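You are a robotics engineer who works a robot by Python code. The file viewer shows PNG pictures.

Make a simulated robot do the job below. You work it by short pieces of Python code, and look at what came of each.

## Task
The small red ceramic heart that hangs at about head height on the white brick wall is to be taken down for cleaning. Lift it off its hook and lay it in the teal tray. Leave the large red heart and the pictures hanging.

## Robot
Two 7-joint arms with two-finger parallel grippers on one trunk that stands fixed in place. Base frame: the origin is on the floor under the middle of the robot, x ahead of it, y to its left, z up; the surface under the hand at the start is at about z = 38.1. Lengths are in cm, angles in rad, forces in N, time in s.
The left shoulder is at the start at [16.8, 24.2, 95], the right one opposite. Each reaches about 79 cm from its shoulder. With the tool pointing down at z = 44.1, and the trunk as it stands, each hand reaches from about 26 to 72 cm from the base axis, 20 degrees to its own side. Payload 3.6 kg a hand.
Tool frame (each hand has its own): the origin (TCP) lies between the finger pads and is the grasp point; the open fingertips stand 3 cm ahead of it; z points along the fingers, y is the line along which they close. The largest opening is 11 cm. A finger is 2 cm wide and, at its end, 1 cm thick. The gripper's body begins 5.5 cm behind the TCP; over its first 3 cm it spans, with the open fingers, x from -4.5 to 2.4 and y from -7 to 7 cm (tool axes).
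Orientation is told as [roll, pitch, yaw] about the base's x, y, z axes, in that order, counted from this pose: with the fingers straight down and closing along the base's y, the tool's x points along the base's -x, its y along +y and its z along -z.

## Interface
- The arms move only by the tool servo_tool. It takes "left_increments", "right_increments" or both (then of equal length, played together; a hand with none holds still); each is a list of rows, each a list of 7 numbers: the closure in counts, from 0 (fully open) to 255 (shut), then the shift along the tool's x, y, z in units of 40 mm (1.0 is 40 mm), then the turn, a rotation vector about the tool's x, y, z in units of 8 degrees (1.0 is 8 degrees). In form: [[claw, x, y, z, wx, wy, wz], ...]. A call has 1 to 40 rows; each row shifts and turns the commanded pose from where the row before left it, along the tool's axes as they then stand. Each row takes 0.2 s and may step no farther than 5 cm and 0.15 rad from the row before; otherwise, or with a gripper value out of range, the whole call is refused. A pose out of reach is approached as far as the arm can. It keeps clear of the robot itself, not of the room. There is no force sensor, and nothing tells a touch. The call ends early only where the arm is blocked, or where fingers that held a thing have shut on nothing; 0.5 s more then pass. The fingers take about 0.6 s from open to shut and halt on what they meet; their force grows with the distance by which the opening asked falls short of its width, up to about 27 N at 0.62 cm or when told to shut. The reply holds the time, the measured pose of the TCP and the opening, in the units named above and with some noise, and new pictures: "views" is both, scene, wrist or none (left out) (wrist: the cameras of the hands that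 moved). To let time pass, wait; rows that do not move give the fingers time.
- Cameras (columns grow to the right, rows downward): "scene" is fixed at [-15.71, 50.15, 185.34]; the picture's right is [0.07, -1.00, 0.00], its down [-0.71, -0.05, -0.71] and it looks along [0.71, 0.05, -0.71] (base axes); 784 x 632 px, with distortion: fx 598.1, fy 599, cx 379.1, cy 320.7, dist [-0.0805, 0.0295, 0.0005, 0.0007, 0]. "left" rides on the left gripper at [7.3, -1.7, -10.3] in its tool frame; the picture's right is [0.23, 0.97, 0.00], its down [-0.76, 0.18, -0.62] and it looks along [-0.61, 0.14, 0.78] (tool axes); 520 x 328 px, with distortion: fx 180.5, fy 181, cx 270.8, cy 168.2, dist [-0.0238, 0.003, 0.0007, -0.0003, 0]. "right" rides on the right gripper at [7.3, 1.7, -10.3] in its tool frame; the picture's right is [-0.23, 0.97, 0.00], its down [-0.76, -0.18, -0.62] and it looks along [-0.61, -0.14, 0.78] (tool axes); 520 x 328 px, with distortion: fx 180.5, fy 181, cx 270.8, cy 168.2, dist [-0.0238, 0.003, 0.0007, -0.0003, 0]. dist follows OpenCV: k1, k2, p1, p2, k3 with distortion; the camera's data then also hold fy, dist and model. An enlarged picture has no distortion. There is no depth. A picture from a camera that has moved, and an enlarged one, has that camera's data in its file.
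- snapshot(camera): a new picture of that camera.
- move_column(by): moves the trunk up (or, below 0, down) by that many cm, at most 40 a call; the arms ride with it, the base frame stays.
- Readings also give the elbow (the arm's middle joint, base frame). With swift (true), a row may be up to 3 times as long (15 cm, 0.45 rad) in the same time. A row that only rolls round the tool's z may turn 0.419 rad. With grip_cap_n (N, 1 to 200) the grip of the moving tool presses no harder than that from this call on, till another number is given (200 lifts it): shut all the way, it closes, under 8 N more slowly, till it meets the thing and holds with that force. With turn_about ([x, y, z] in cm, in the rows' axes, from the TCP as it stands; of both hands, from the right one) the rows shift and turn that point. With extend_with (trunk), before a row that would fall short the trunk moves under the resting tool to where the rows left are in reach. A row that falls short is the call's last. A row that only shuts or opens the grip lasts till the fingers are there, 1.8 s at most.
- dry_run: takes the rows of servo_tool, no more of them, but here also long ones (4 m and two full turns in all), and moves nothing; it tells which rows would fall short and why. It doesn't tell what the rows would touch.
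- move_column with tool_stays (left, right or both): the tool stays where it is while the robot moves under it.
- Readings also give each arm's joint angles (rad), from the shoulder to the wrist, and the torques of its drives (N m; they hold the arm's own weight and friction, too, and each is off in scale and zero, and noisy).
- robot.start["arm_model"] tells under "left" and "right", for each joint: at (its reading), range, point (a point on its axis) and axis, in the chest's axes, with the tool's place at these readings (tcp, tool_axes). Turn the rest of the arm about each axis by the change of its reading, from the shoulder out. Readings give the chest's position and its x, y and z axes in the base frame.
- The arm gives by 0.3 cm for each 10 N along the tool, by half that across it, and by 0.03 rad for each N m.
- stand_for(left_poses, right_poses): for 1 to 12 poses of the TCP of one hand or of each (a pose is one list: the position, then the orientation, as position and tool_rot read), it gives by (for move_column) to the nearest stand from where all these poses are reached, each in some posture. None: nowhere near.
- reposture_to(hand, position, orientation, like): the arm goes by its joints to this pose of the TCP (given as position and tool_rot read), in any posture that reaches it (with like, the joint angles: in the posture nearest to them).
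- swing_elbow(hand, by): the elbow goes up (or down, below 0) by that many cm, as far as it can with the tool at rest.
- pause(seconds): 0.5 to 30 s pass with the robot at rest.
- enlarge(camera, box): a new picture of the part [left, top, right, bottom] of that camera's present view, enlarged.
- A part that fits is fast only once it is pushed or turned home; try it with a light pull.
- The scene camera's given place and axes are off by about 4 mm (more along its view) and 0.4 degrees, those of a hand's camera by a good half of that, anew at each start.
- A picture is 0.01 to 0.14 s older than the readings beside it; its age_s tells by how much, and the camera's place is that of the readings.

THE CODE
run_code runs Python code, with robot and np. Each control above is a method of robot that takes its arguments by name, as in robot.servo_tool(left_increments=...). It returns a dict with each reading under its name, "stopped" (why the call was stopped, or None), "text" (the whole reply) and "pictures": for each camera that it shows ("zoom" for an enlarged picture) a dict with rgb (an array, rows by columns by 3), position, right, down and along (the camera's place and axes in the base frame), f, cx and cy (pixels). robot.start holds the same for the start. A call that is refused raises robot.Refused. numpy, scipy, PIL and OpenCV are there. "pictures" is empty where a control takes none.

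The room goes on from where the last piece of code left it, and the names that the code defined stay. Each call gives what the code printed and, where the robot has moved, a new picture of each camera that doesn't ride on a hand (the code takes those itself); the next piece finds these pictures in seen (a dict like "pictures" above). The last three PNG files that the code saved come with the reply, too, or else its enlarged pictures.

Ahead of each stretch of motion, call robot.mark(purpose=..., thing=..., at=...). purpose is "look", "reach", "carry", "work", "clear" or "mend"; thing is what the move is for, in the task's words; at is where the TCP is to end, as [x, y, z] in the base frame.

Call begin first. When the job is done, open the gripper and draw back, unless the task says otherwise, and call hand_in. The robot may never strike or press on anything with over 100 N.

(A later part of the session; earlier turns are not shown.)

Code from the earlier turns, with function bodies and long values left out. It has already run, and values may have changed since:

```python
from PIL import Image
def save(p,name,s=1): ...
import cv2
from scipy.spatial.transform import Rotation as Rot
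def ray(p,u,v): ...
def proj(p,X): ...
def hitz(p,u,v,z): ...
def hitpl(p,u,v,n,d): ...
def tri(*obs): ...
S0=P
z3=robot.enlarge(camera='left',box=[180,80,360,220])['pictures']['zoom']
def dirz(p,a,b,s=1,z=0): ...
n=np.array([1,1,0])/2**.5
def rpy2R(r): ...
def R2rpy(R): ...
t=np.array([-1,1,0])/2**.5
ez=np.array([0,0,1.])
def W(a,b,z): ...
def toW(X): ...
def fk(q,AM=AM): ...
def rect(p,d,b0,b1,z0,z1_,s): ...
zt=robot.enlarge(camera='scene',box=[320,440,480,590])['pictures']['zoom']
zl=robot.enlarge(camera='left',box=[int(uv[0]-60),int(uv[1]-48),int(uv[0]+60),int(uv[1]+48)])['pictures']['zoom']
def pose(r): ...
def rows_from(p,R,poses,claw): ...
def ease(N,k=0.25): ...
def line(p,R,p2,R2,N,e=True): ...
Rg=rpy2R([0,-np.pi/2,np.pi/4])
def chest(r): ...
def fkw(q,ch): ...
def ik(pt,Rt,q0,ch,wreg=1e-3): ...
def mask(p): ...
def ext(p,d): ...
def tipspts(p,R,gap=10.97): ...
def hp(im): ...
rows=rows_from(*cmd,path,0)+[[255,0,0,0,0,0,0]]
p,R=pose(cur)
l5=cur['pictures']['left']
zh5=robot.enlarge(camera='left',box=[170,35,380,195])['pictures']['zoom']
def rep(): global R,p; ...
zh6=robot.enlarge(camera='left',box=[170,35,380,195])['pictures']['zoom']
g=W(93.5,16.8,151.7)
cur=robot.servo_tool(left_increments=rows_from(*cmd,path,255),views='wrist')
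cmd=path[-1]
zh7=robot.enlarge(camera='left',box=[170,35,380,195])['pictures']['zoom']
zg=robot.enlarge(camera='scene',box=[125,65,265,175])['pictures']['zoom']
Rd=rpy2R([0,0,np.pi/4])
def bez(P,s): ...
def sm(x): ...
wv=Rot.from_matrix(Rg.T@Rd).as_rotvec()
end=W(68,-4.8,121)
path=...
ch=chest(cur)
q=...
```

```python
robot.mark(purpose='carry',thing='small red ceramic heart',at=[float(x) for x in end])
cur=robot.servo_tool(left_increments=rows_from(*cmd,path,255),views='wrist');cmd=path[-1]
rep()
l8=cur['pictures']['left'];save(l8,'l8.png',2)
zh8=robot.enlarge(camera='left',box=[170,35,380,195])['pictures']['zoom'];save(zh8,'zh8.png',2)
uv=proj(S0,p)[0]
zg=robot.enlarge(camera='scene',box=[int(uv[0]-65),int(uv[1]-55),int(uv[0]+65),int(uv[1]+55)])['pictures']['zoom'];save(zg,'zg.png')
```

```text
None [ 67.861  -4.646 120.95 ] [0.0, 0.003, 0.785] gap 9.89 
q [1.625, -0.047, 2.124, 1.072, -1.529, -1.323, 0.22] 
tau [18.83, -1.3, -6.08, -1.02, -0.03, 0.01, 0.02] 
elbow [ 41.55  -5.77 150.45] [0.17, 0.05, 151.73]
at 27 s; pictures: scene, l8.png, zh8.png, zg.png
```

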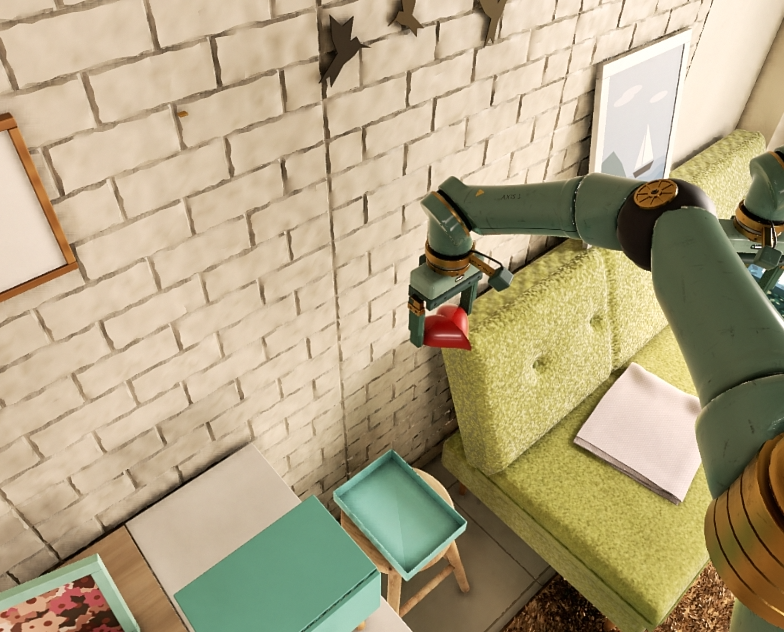

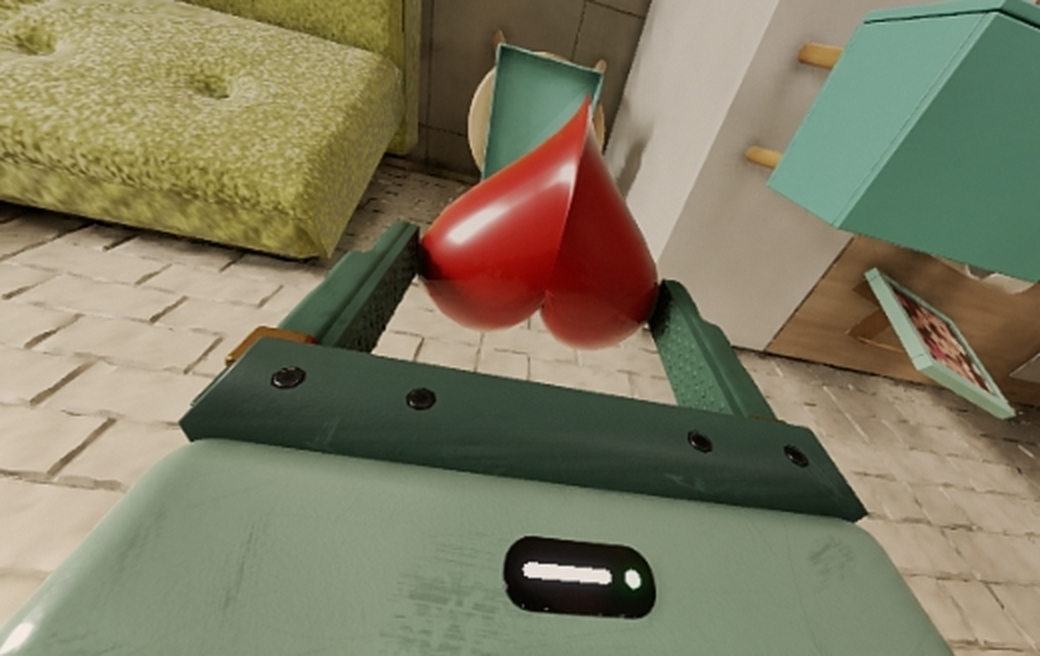

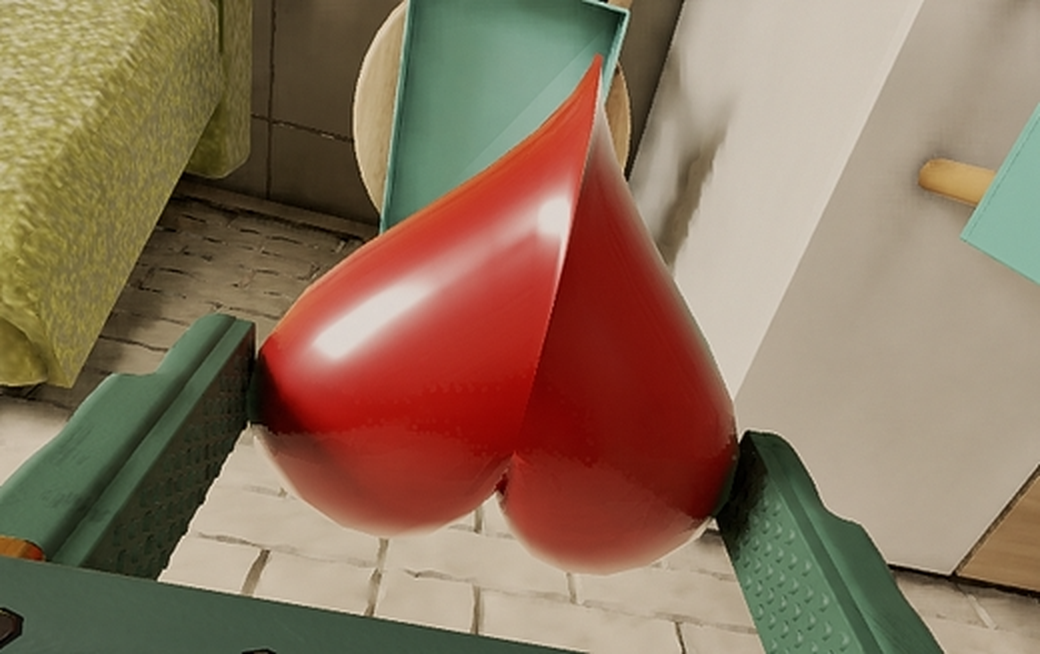

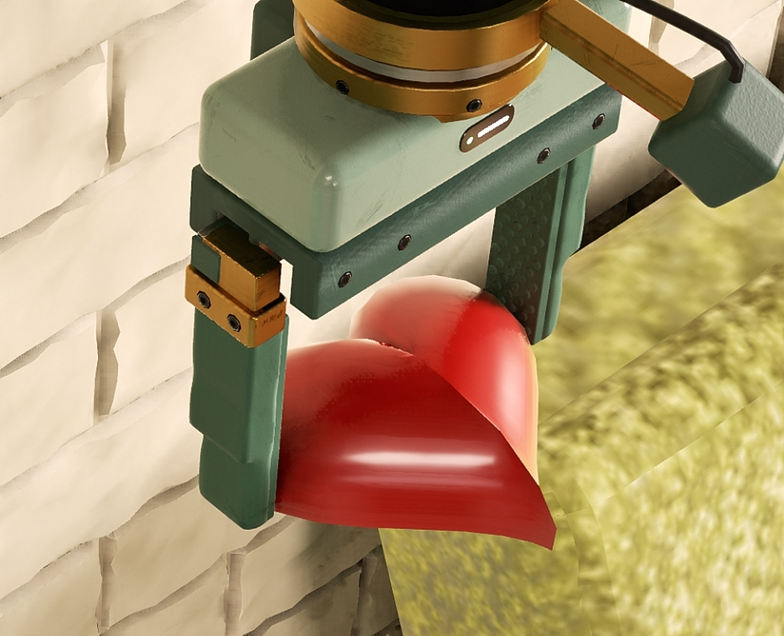

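```python
zg8=zg;p8,R8=p.copy(),R.copy()
X,e=tri((zg8,553,550),(zh8,601/2,56/2));print('tip in tool',R.T@(X-p),e)
print(robot.stand_for(left_poses=[list(W(77,-4.8,47))+[0,0,np.pi/4],list(W(74,-4.8,62))+[0,0,np.pi/4]])['by'])
robot.mark(purpose='carry',thing='small red ceramic heart',at=[float(x) for x in W(68,-4.8,66)])
cur=robot.move_column(by=-40);rep()
if cur['stopped'] is None and cur['left_finger_gap']>9.5:
    cur=robot.move_column(by=-15);rep()
print(cur['text'])
l9=robot.snapshot(camera='left')['pictures']['left'];save(l9,'l9.png',2)
zg=robot.enlarge(camera='scene',box=[310,400,490,600])['pictures']['zoom'];save(zg,'zg.png')
```

```text
tip in tool [6.4   0.082 3.846] [0.047569002975981566, 0.04756900297597548]
-60.0
None [68.13  -4.844 81.12 ] [0.0, -0.002, 0.787] gap 9.89 
q [1.641, -0.271, 1.719, 1.522, -0.927, -1.642, 0.002] 
tau [16.24, 0.11, -7.68, 1.32, -0.03, 0.1, 0.06] 
elbow [ 41.797 -15.507 104.97 ] [8.22, 0.02, 111.88]
None [68.059 -4.759 66.09 ] [-0.002, -0.002, 0.785] gap 9.89 
q [1.738, -0.346, 1.621, 1.813, -0.728, -1.808, -0.133] 
tau [14.64, 0.37, -7.42, 2.42, 0.01, 0.18, 0.02] 
elbow [ 44.42  -21.058  86.8  ] [15.06, 0.02, 96.99]
time: 34.4
left_position: [51.49, 44.76, 66.09]
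left_tool_rot: [-0.002, -0.002, 0.785]
left_finger_gap: 9.89
left_joint angles: [1.738, -0.346, 1.621, 1.813, -0.728, -1.808, -0.133]
left_joint torques: [14.64, 0.37, -7.42, 2.42, 0.01, 0.18, 0.02]
left_elbow: [46.3, 16.52, 86.8]
right_position: [56.67, 0.85, 71.13]
right_tool_rot: [0.003, -0.013, 0.001]
right_finger_gap: 10.98
right_joint angles: [2.171, 0.108, -1.979, 1.538, -1.791, 1.405, -2.182]
right_joint torques: [16.56, 1.22, 5.83, -0.23, -0.25, -0.12, 0.07]
right_elbow: [47.43, -24.83, 99.28]
trunk travel left (down, up): [-7.2, 69.2]
chest position: [15.06, 0.02, 96.99]
chest axes: [[0.9089, -0.0001, -0.4169], [0.0, 1.0, -0.0002], [0.4169, 0.0002, 0.9089]]
at 34 s; pictures: scene, l9.png, zg.png
```

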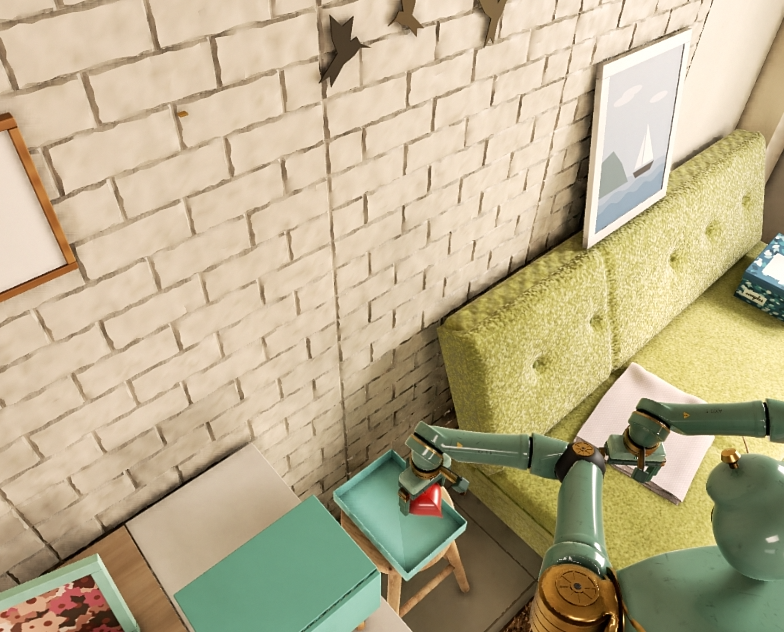

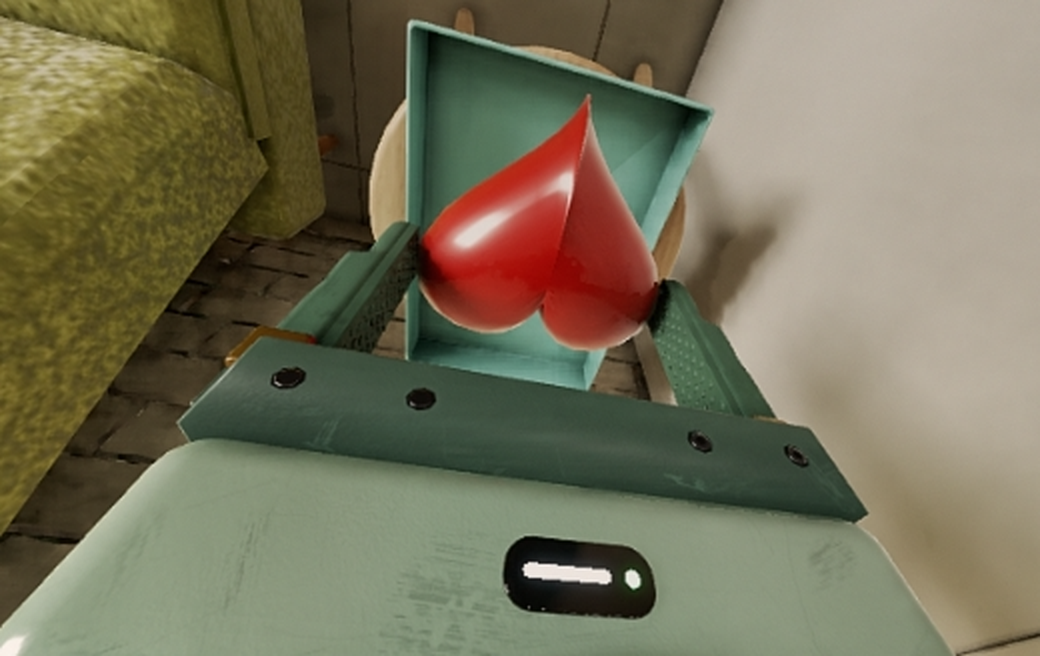

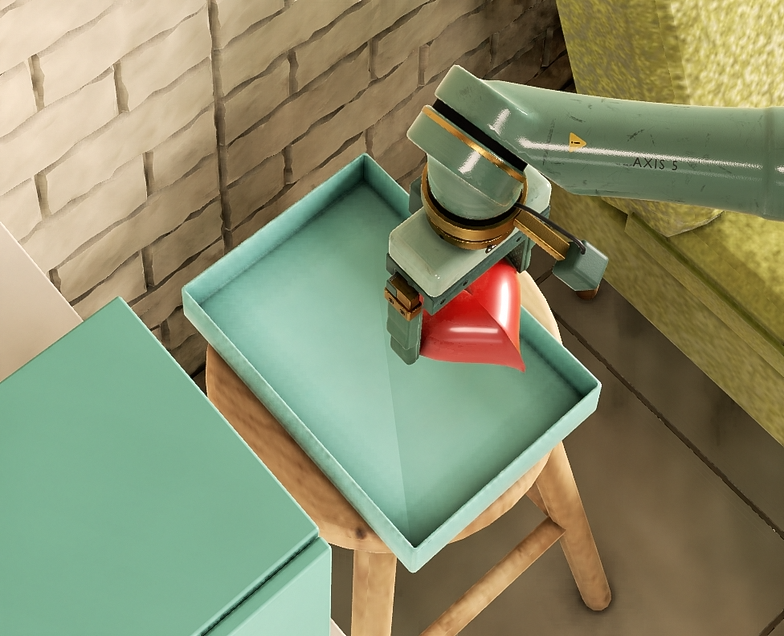

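```python
print(proj(zg8,tipspts(p8,R8,9.89)))
za=robot.enlarge(camera='left',box=[190,0,370,80])['pictures']['zoom'];save(za,'za.png',3)
zb=robot.enlarge(camera='left',box=[190,150,320,205])['pictures']['zoom'];save(zb,'zb.png',3)
save(z3,'z3.png',3)
```

```text
[[481.842 296.253]
 [227.925 463.341]
 [534.028 333.367]
 [279.767 504.259]]
at 34 s; pictures: za.png, zb.png, z3.png
```

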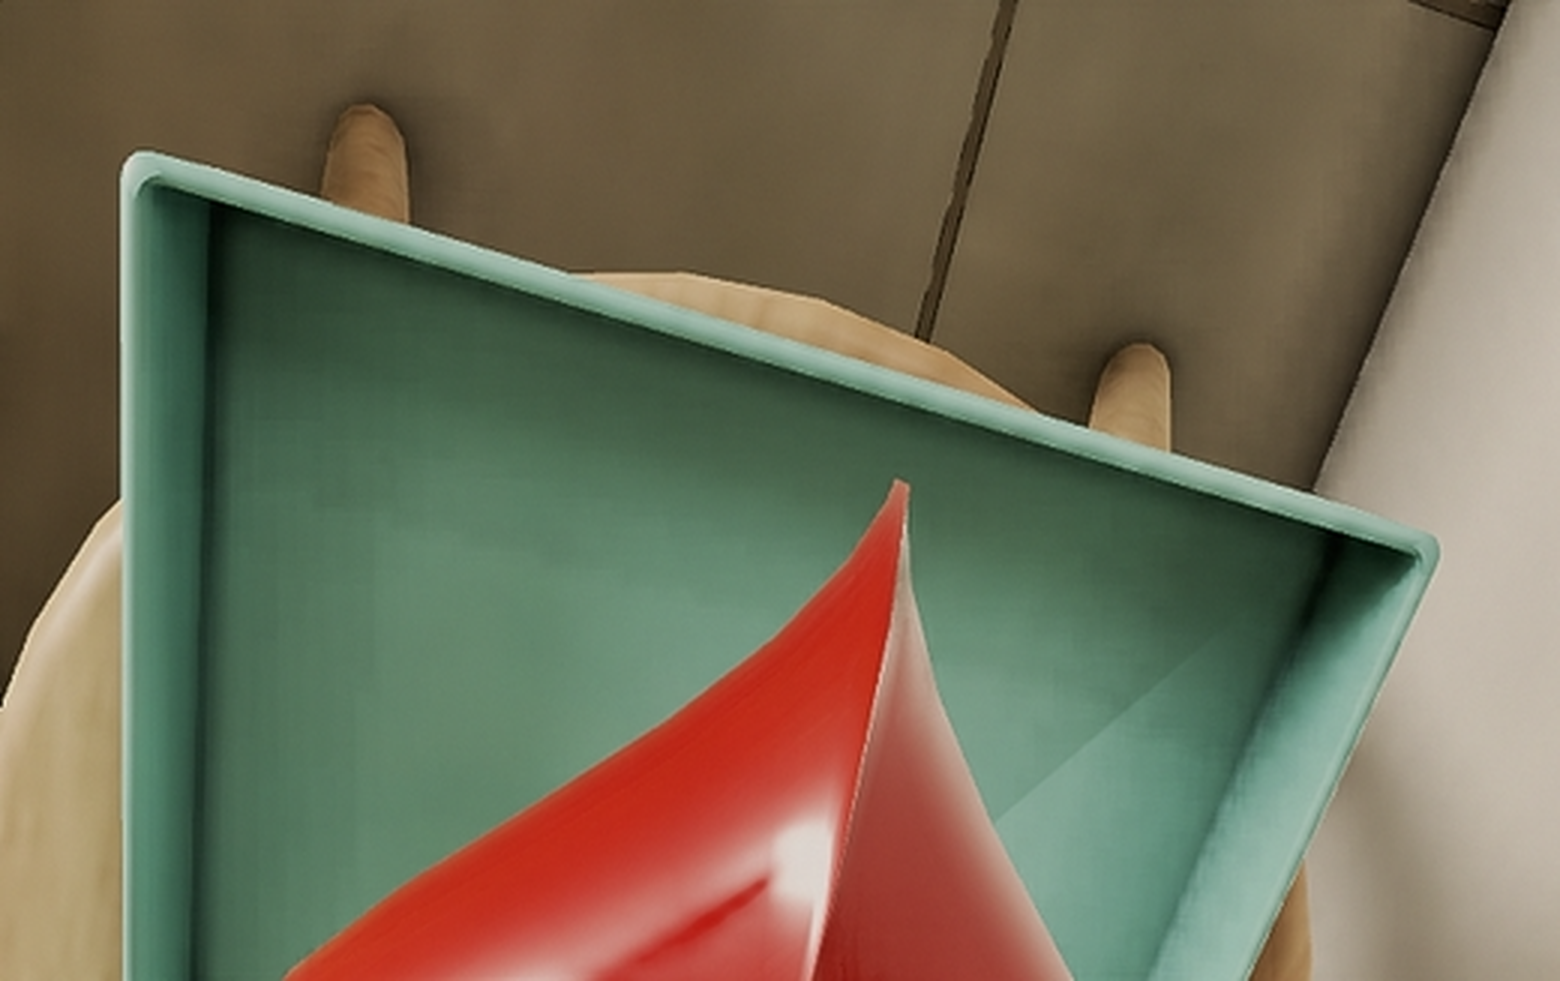

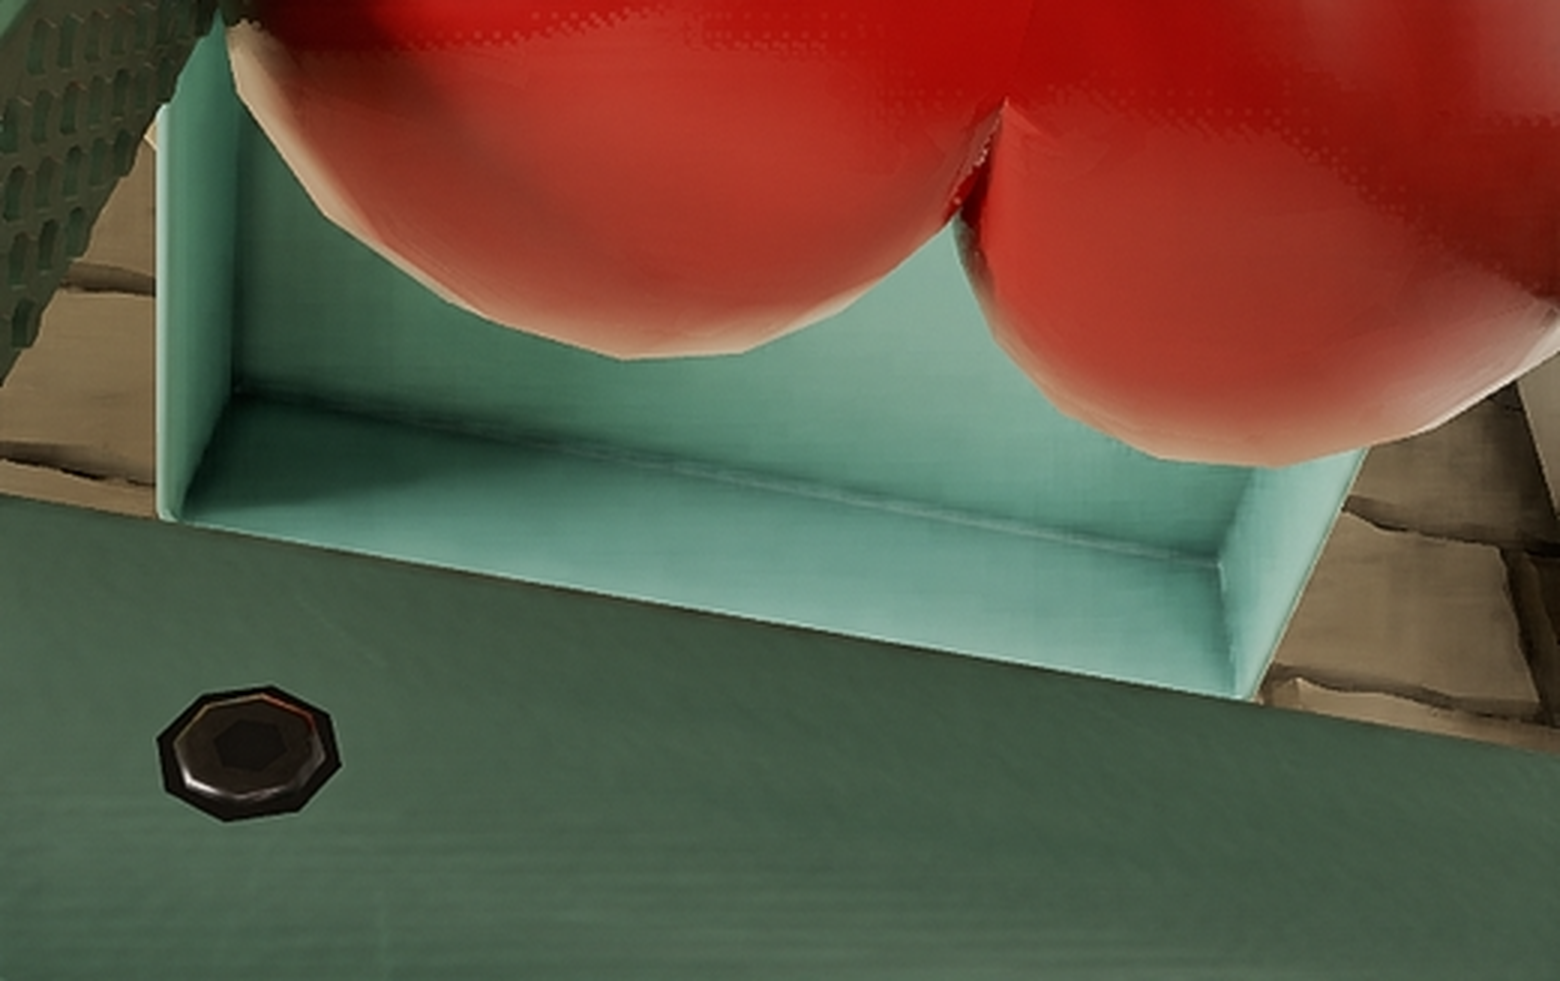

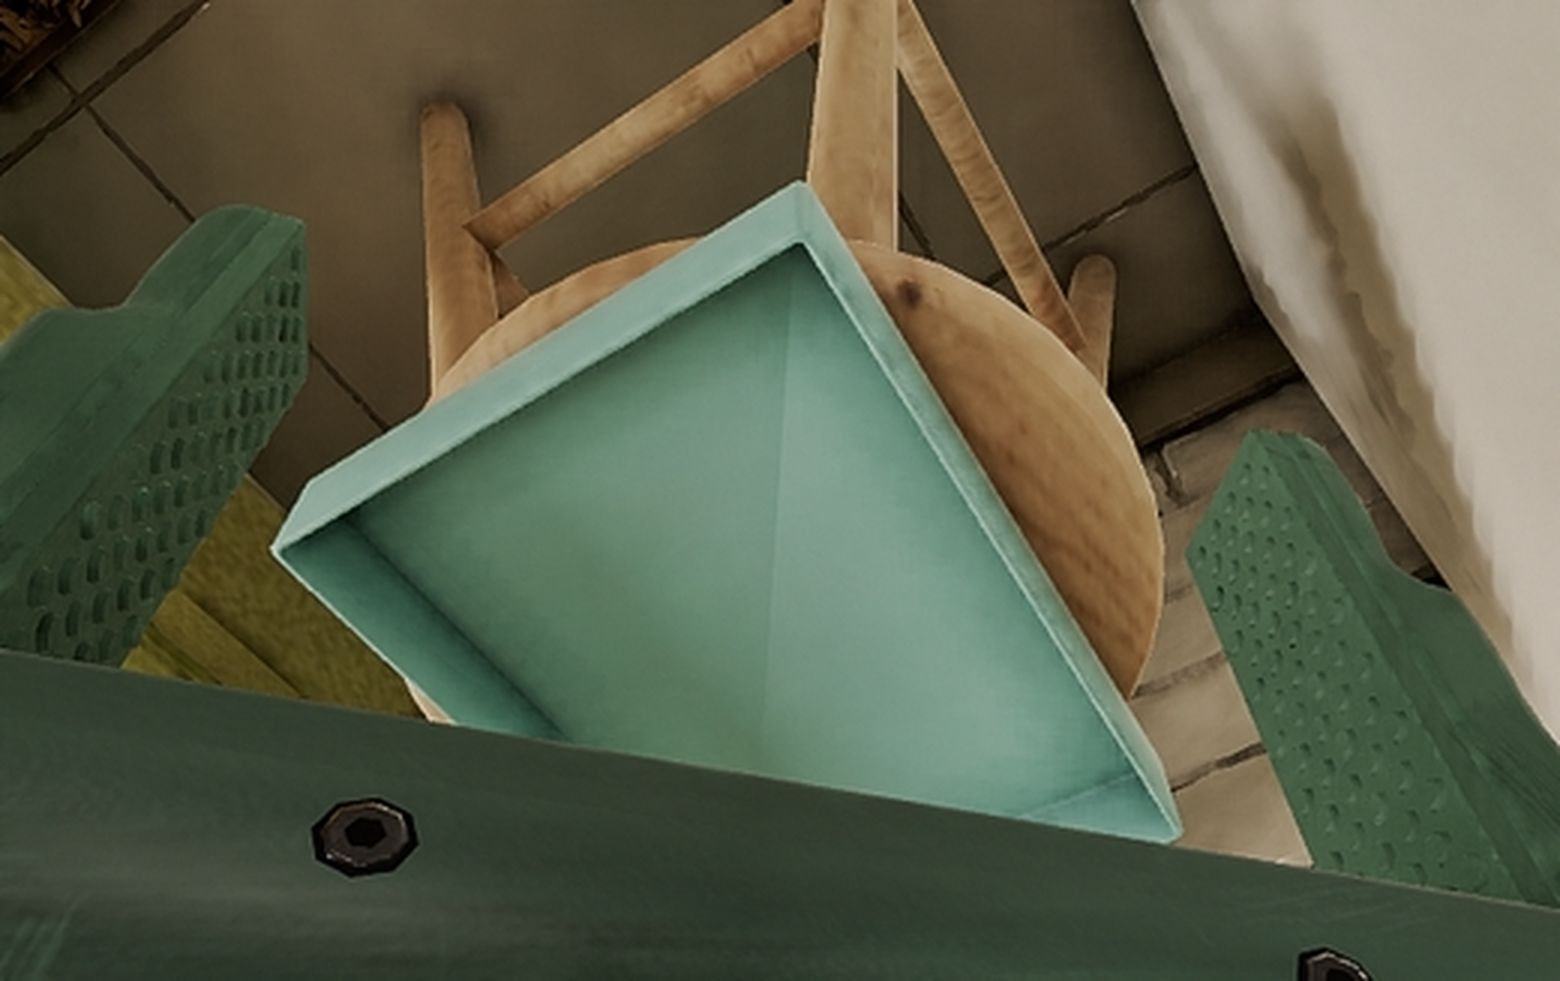

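```python
def o3(pp,u,v,s): return (pp,(u+.5)/s-.5,(v+.5)/s-.5)
for nm,obs in [
 ('rim nearR',[o3(za,143,172,3),o3(z3,279,551,3),o3(zl,293,249,2),(zt,666,346)]),
 ('rim nearL',[o3(za,1423,556,3),o3(z3,802,242,3),o3(zl,536,78,2),(zt,422,563)]),
 ('rim farR',[o3(zb,172,520,3),o3(zl,505,553,2),(zt,357,41)]),
 ('rim farL',[o3(zb,1243,698,3),o3(z3,1173,836,3),o3(zl,724,434,2),(zt,117,218)]),
 ('floor farR',[o3(zb,238,390,3),o3(zl,507,531,2),(zt,356,77)]),
 ('floor farL',[o3(zb,1220,563,3),o3(zl,716,416,2)]),
 ('knot',[o3(z3,910,294,3),o3(zl,583,124,2),(zt,350,543)])]:
    X,e=tri(*obs);print(nm,toW(X),np.array(e))
    if len(obs)>2: X,e=tri(*obs[:-1]);print('   hand only',toW(X),np.array(e))
# floor diagonal crease seen in z3, za, zt, zl
for z in (42.5,43,43.5,44,44.5,45):
    A=toW(hitz(*o3(z3,790,300,3),z));B=toW(hitz(*o3(z3,765,690,3),z))
    A2=toW(hitz(zt,412,520,z));B2=toW(hitz(zt,378,250,z))
    Cc=toW(hitz(*o3(za,1000,820,3),z));D=toW(hitz(*o3(za,1200,652,3),z))
    def off(A,B,Cc): d=(B-A)[:2];d/=np.linalg.norm(d);v=(Cc-A)[:2];return round(d[0]*v[1]-d[1]*v[0],2)
    print(z,off(A,B,Cc),off(A,B,D),off(A2,B2,Cc),off(A2,B2,D),'side',toW(hitz(*o3(za,205,500,3),z))[1],toW(hitz(*o3(z3,455,630,3),z))[1],toW(hitz(*o3(za,1300,620,3),z))[1])
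X,e=tri((zg8,553+3,550-13),(zh8,601/2,56/2));print('tip in tool',R8.T@(X-p8),e)
p,R=pose(cur)
path=[(bez([p,W(76,-4.8,62),W(77,-4.8,56),W(77,-4.8,46.5)],s),Rd) for s in ease(14)]
print(robot.dry_run(left_increments=rows_from(p,R,path,255))['text'])
```

```text
rim nearR [ 61.318 -14.224  48.403] [0.232 0.194 0.373 0.463]
   hand only [ 61.333 -14.329  48.558] [0.189 0.133 0.319]
rim nearL [61.458  5.248 48.159] [0.212 0.156 0.293 0.281]
   hand only [61.395  5.139 48.529] [0.149 0.107 0.25 ]
rim farR [ 88.768 -14.304  48.338] [0.221 0.117 0.309]
   hand only [ 88.894 -14.421  48.364] [0.083 0.083]
rim farL [88.904  5.164 48.492] [0.072 0.117 0.209 0.25 ]
   hand only [88.859  5.09  48.622] [0.139 0.02  0.134]
floor farR [ 88.649 -14.109  44.7  ] [0.259 0.222 0.459]
   hand only [ 88.914 -14.278  44.649] [0.06 0.06]
floor farL [88.795  4.929 45.049] [0.151 0.151]
knot [66.589  6.069 42.513] [0.119 0.136 0.123]
   hand only [66.418  6.075 43.148] [0.079 0.079]
42.5 0.68 0.74 0.53 0.53 side -14.894434288530439 -16.01970412899449 5.890067344553032
43 0.54 0.6 0.33 0.34 side -14.771310063802556 -15.661912080137046 5.707627005430815
43.5 0.4 0.46 0.14 0.14 side -14.64818583907468 -15.304120031279592 5.5251866663086
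44 0.26 0.32 -0.06 -0.06 side -14.525061614346797 -14.946327982422146 5.342746327186388
44.5 0.12 0.17 -0.26 -0.25 side -14.40193738961892 -14.588535933564705 5.160305988064168
45 -0.02 0.03 -0.45 -0.45 side -14.27881316489103 -14.230743884707266 4.977865648941962
tip in tool [6.412 0.029 3.37 ] [0.03141274836189489, 0.03141274836190024]
every row is in reach
at 34 s; pictures: scene
```

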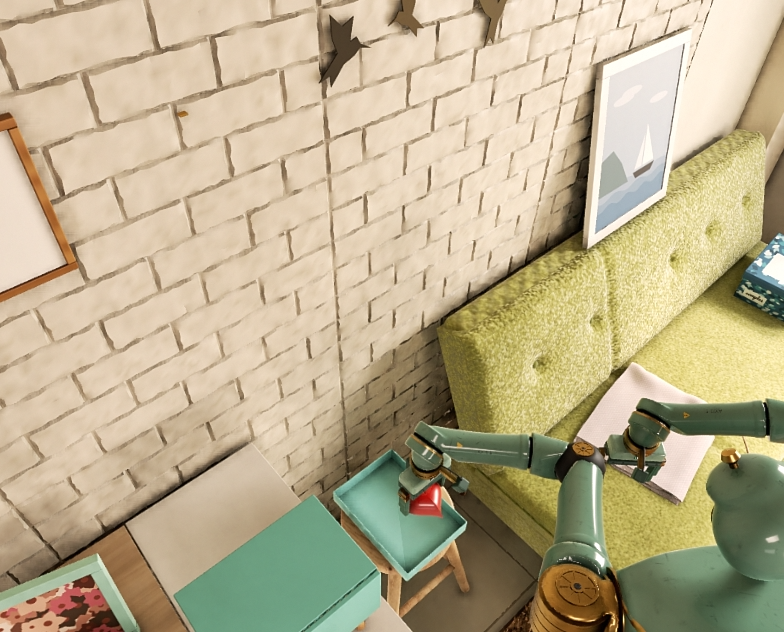

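```python
end=W(77,-4.6,49.3)
robot.mark(purpose='carry',thing='small red ceramic heart',at=[float(x) for x in W(77,-4.6,47.8)])
p,R=pose(cur)
path=[(bez([p,W(74,-4.7,62),W(77,-4.6,57),end],s),Rd) for s in ease(13,0.3)]
cur=robot.servo_tool(left_increments=rows_from(p,R,path,255),views='wrist');cmd=path[-1]
rep()
l10=cur['pictures']['left'];save(l10,'l10.png',3)
zg=robot.enlarge(camera='scene',box=[320,440,480,590])['pictures']['zoom'];save(zg,'zg.png')
```

```text
None [76.926 -4.504 49.32 ] [-0.002, -0.001, 0.787] gap 9.89 
q [1.438, 0.056, 1.642, 0.935, -0.702, -1.449, 0.11] 
tau [15.35, 3.11, -5.16, 2.86, 0.01, 0.12, -0.01] 
elbow [ 50.615 -10.154  78.28 ] [15.11, 0.02, 96.97]
at 38 s; pictures: scene, l10.png, zg.png
```

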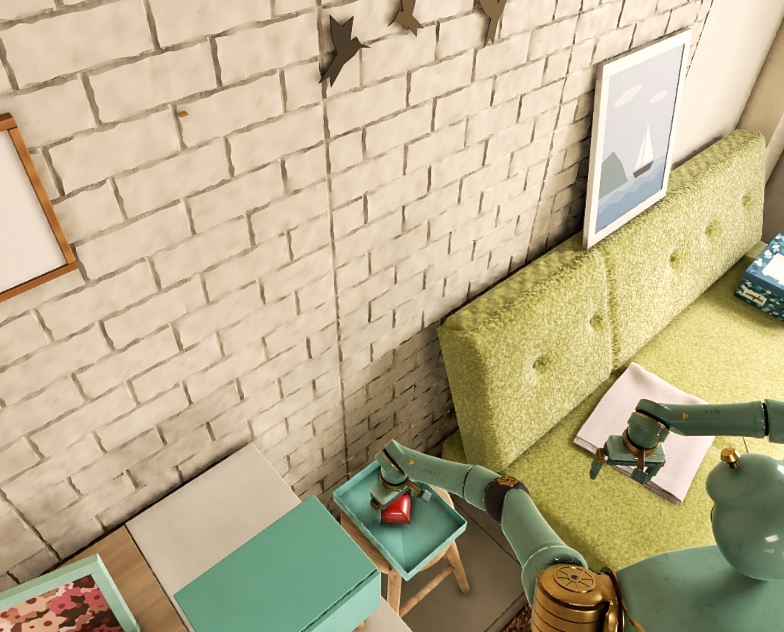

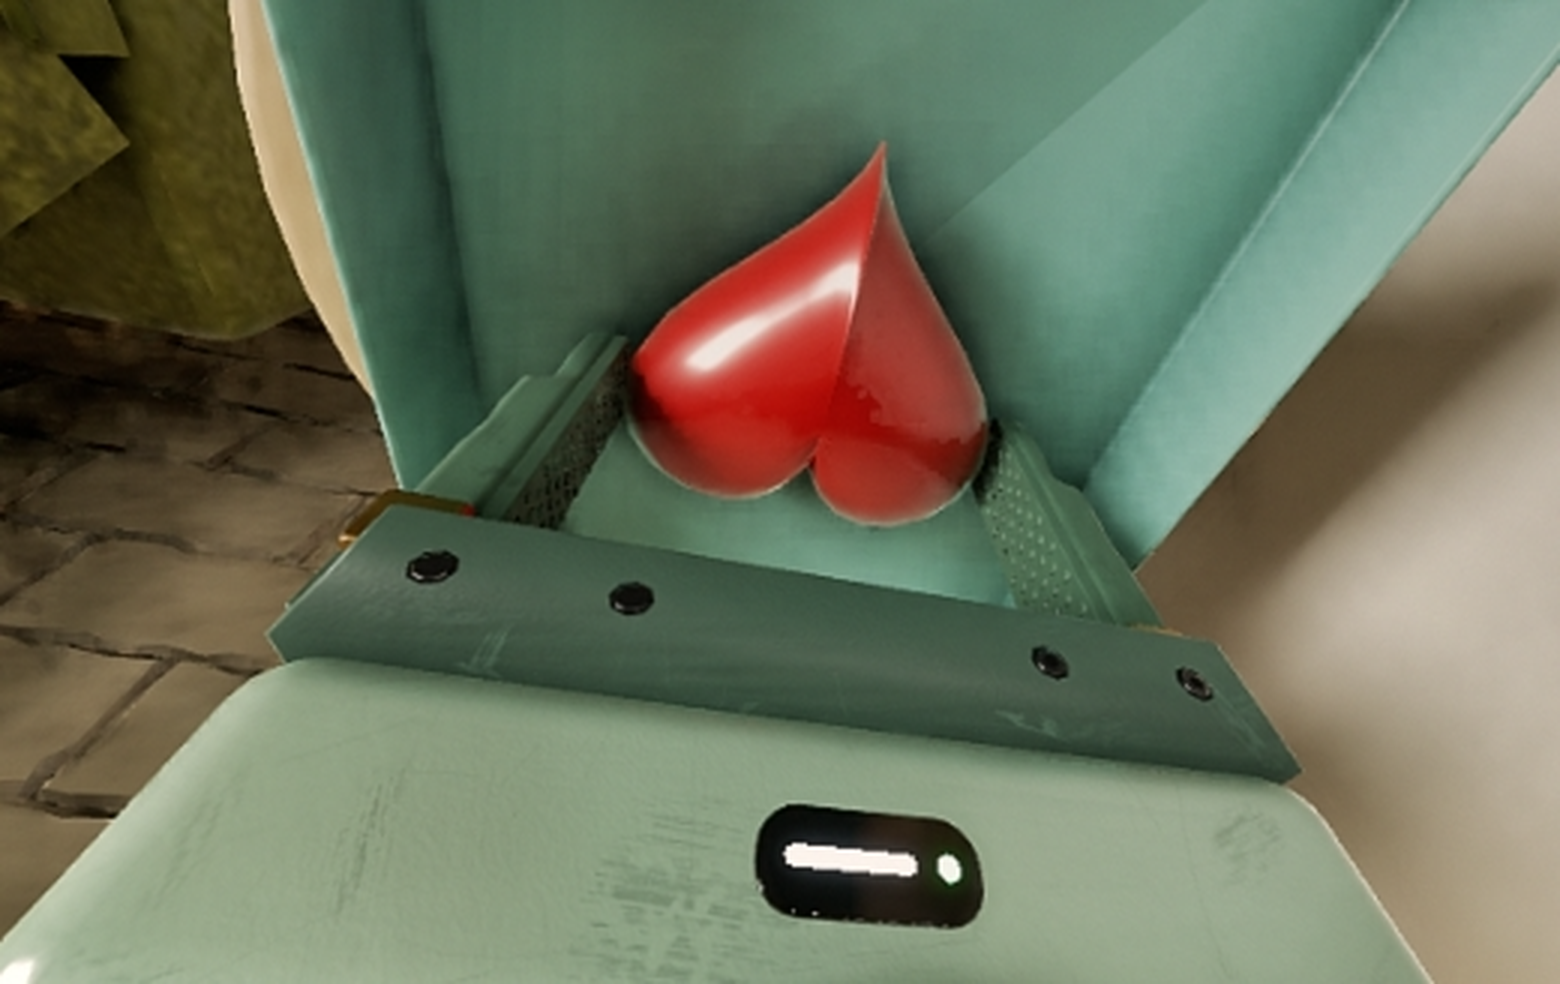

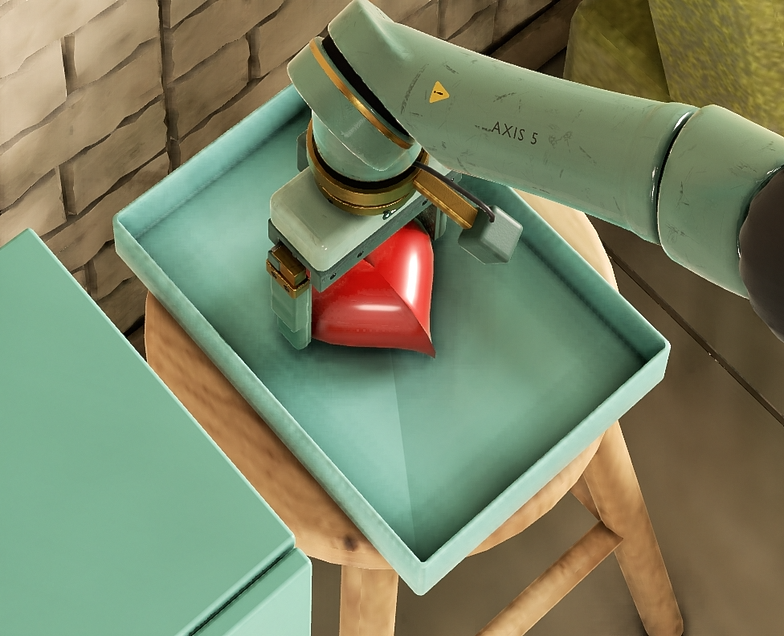

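```python
for z in (44,44.5,45,45.5):
    w1=[toW(hitz(*o3(za,*q,3),z))[1] for q in((205,500),(1300,620))]
    w2=[toW(hitz(*o3(l10,*q,3),z))[1] for q in((447,170),(1270,215))]
    print(z,np.array(w1),np.array(w2),w1[1]-w1[0],w2[1]-w2[0])
def rectz(pp,z,s=25):
    As=np.arange(84,64,-1/s);Bs=np.arange(8,-17,-1/s);B,A=np.meshgrid(Bs,As)
    X=A[...,None]*n+B[...,None]*t+z*ez
    uv=proj(pp,X.reshape(-1,3)).reshape(B.shape+(2,)).astype('float32')
    return cv2.remap(np.asarray(pp['rgb']).astype('uint8'),uv[...,0],uv[...,1],cv2.INTER_CUBIC)
ims=[]
for z in (44.3,44.8,45.3):
    a_=rectz(l10,z);b_=rectz(za,z);a_[340:]=b_[340:];ims.append(a_[200:])
Image.fromarray(np.vstack(ims)).resize((1000,1440)).save('rect.png')
```

```text
44 [-14.525   5.343] [-14.74    6.054] 19.867807941533187 20.79340045266675
44.5 [-14.402   5.16 ] [-14.466   5.661] 19.56224337768309 20.126945309953058
45 [-14.279   4.978] [-14.192   5.269] 19.25667881383299 19.460490167239392
45.5 [-14.156   4.795] [-13.918   4.876] 18.9511142499829 18.79403502452571
at 38 s; pictures: rect.png
```

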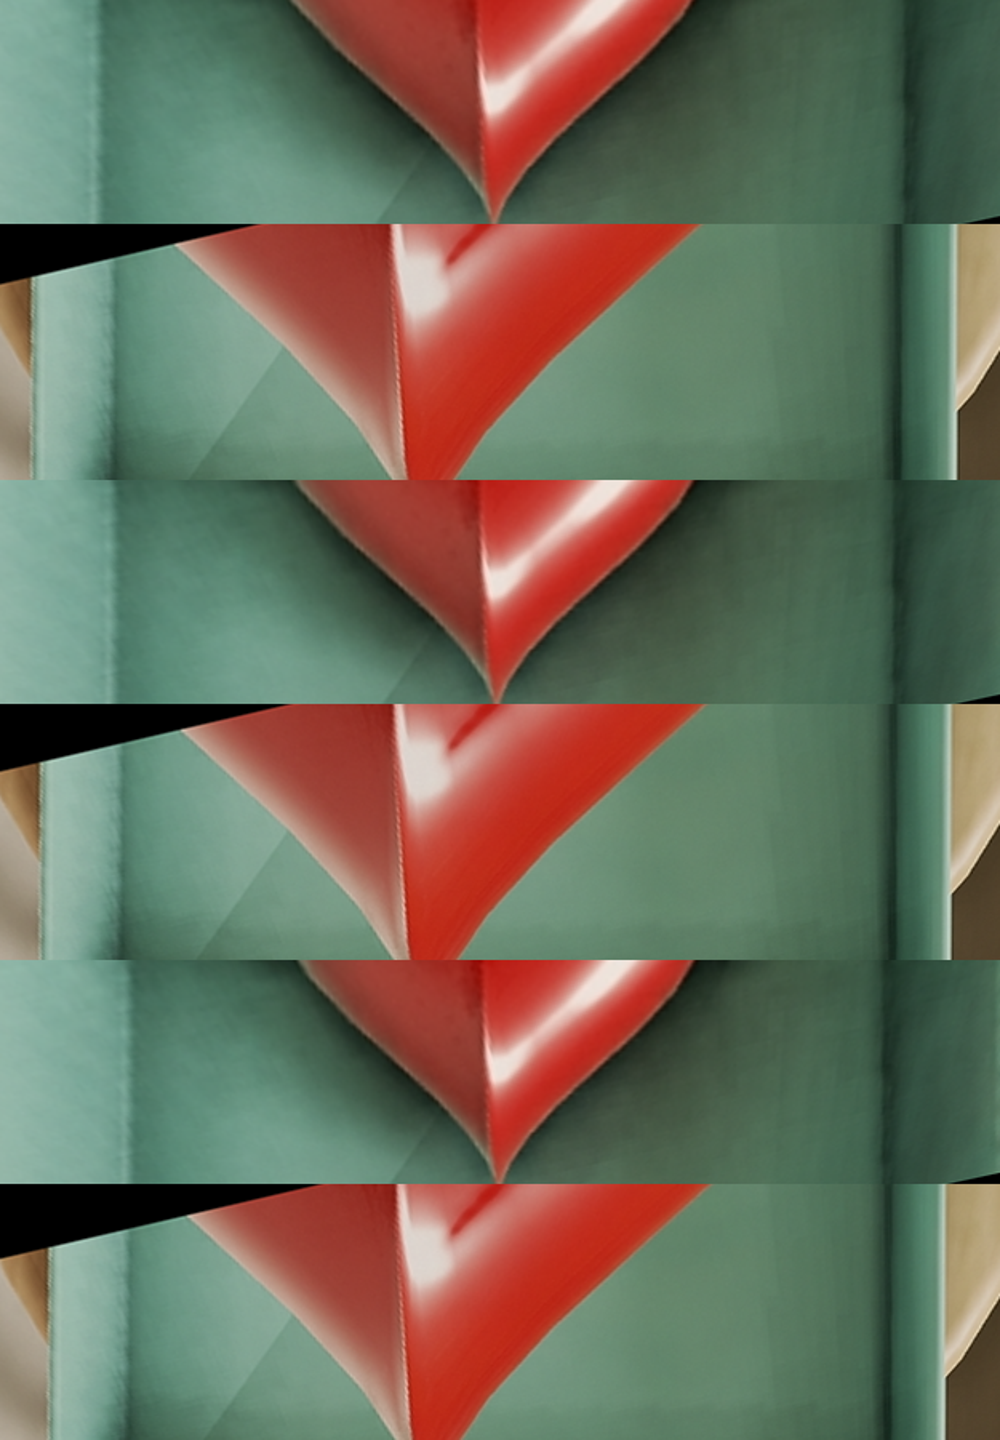

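```python
end=W(77,-4.6,48.0)
robot.mark(purpose='carry',thing='small red ceramic heart',at=[float(x) for x in end])
path=[(W(77,-4.6,z),Rd) for z in (48.95,48.55,48.25,48.08,48.0)]
cur=robot.servo_tool(left_increments=rows_from(*cmd,path,255),views='wrist');cmd=path[-1]
rep()
l11=cur['pictures']['left'];save(l11,'l11.png',3)
zg=robot.enlarge(camera='scene',box=[360,480,430,540])['pictures']['zoom'];save(zg,'zg.png')
```

```text
None [77.068 -4.575 48.37 ] [-0.002, -0.002, 0.787] gap 9.89 
q [1.419, 0.075, 1.637, 0.88, -0.703, -1.422, 0.131] 
tau [11.79, 1.31, -2.89, 2.5, 0.04, 0.04, -0.07] 
elbow [50.989 -9.412 77.88 ] [15.0, -0.08, 97.05]
at 39 s; pictures: scene, l11.png, zg.png
```

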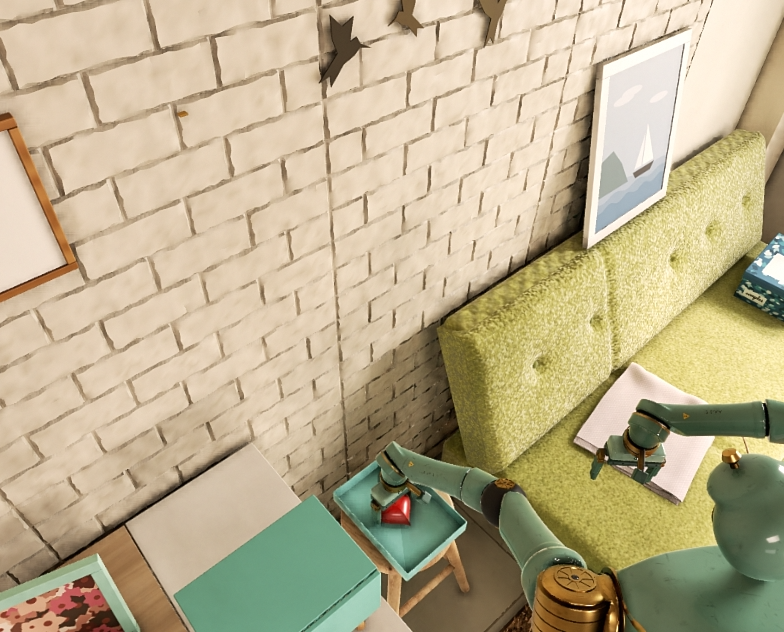

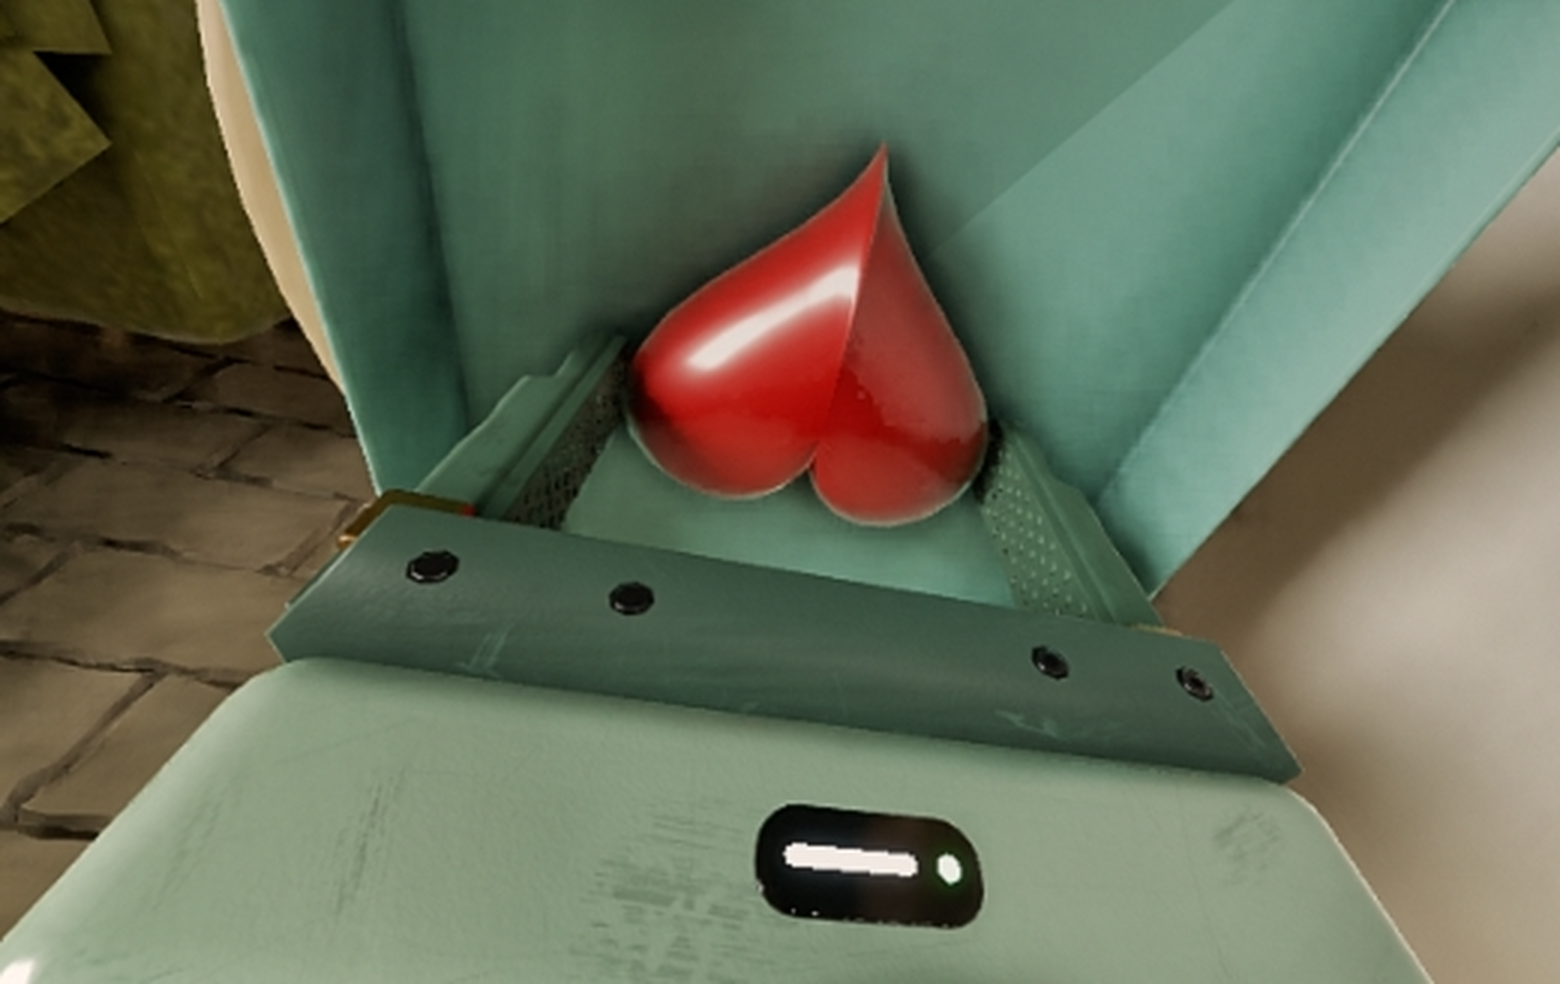

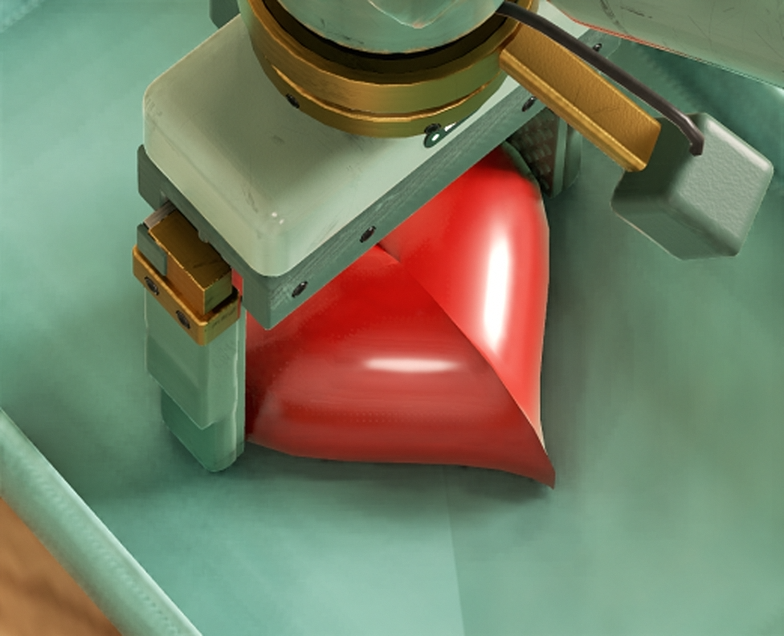

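```python
end=W(70,-4.6,70)
robot.mark(purpose='clear',thing='small red ceramic heart',at=[float(x) for x in end])
s0=W(77,-4.6,48.3)
path=[(s0,Rd),(s0,Rd)]+[(bez([s0,W(77,-4.6,58),W(76,-4.6,63),end],s),Rd) for s in ease(11,0.35)]
cur=robot.servo_tool(left_increments=rows_from(*cmd,path,0),views='wrist');cmd=path[-1]
rep()
l12=cur['pictures']['left'];save(l12,'l12.png',2)
zg=robot.enlarge(camera='scene',box=[320,440,480,590])['pictures']['zoom'];save(zg,'zg.png')
```

```text
None [70.032 -4.639 70.02 ] [0.003, 0.005, 0.787] gap 10.99 
q [1.819, -0.295, 1.581, 1.763, -0.792, -1.871, -0.086] 
tau [14.51, -0.74, -7.34, 2.1, 0.02, 0.09, -0.09] 
elbow [ 45.983 -20.669  89.37 ] [15.14, -0.03, 96.82]
at 43 s; pictures: scene, l12.png, zg.png
```

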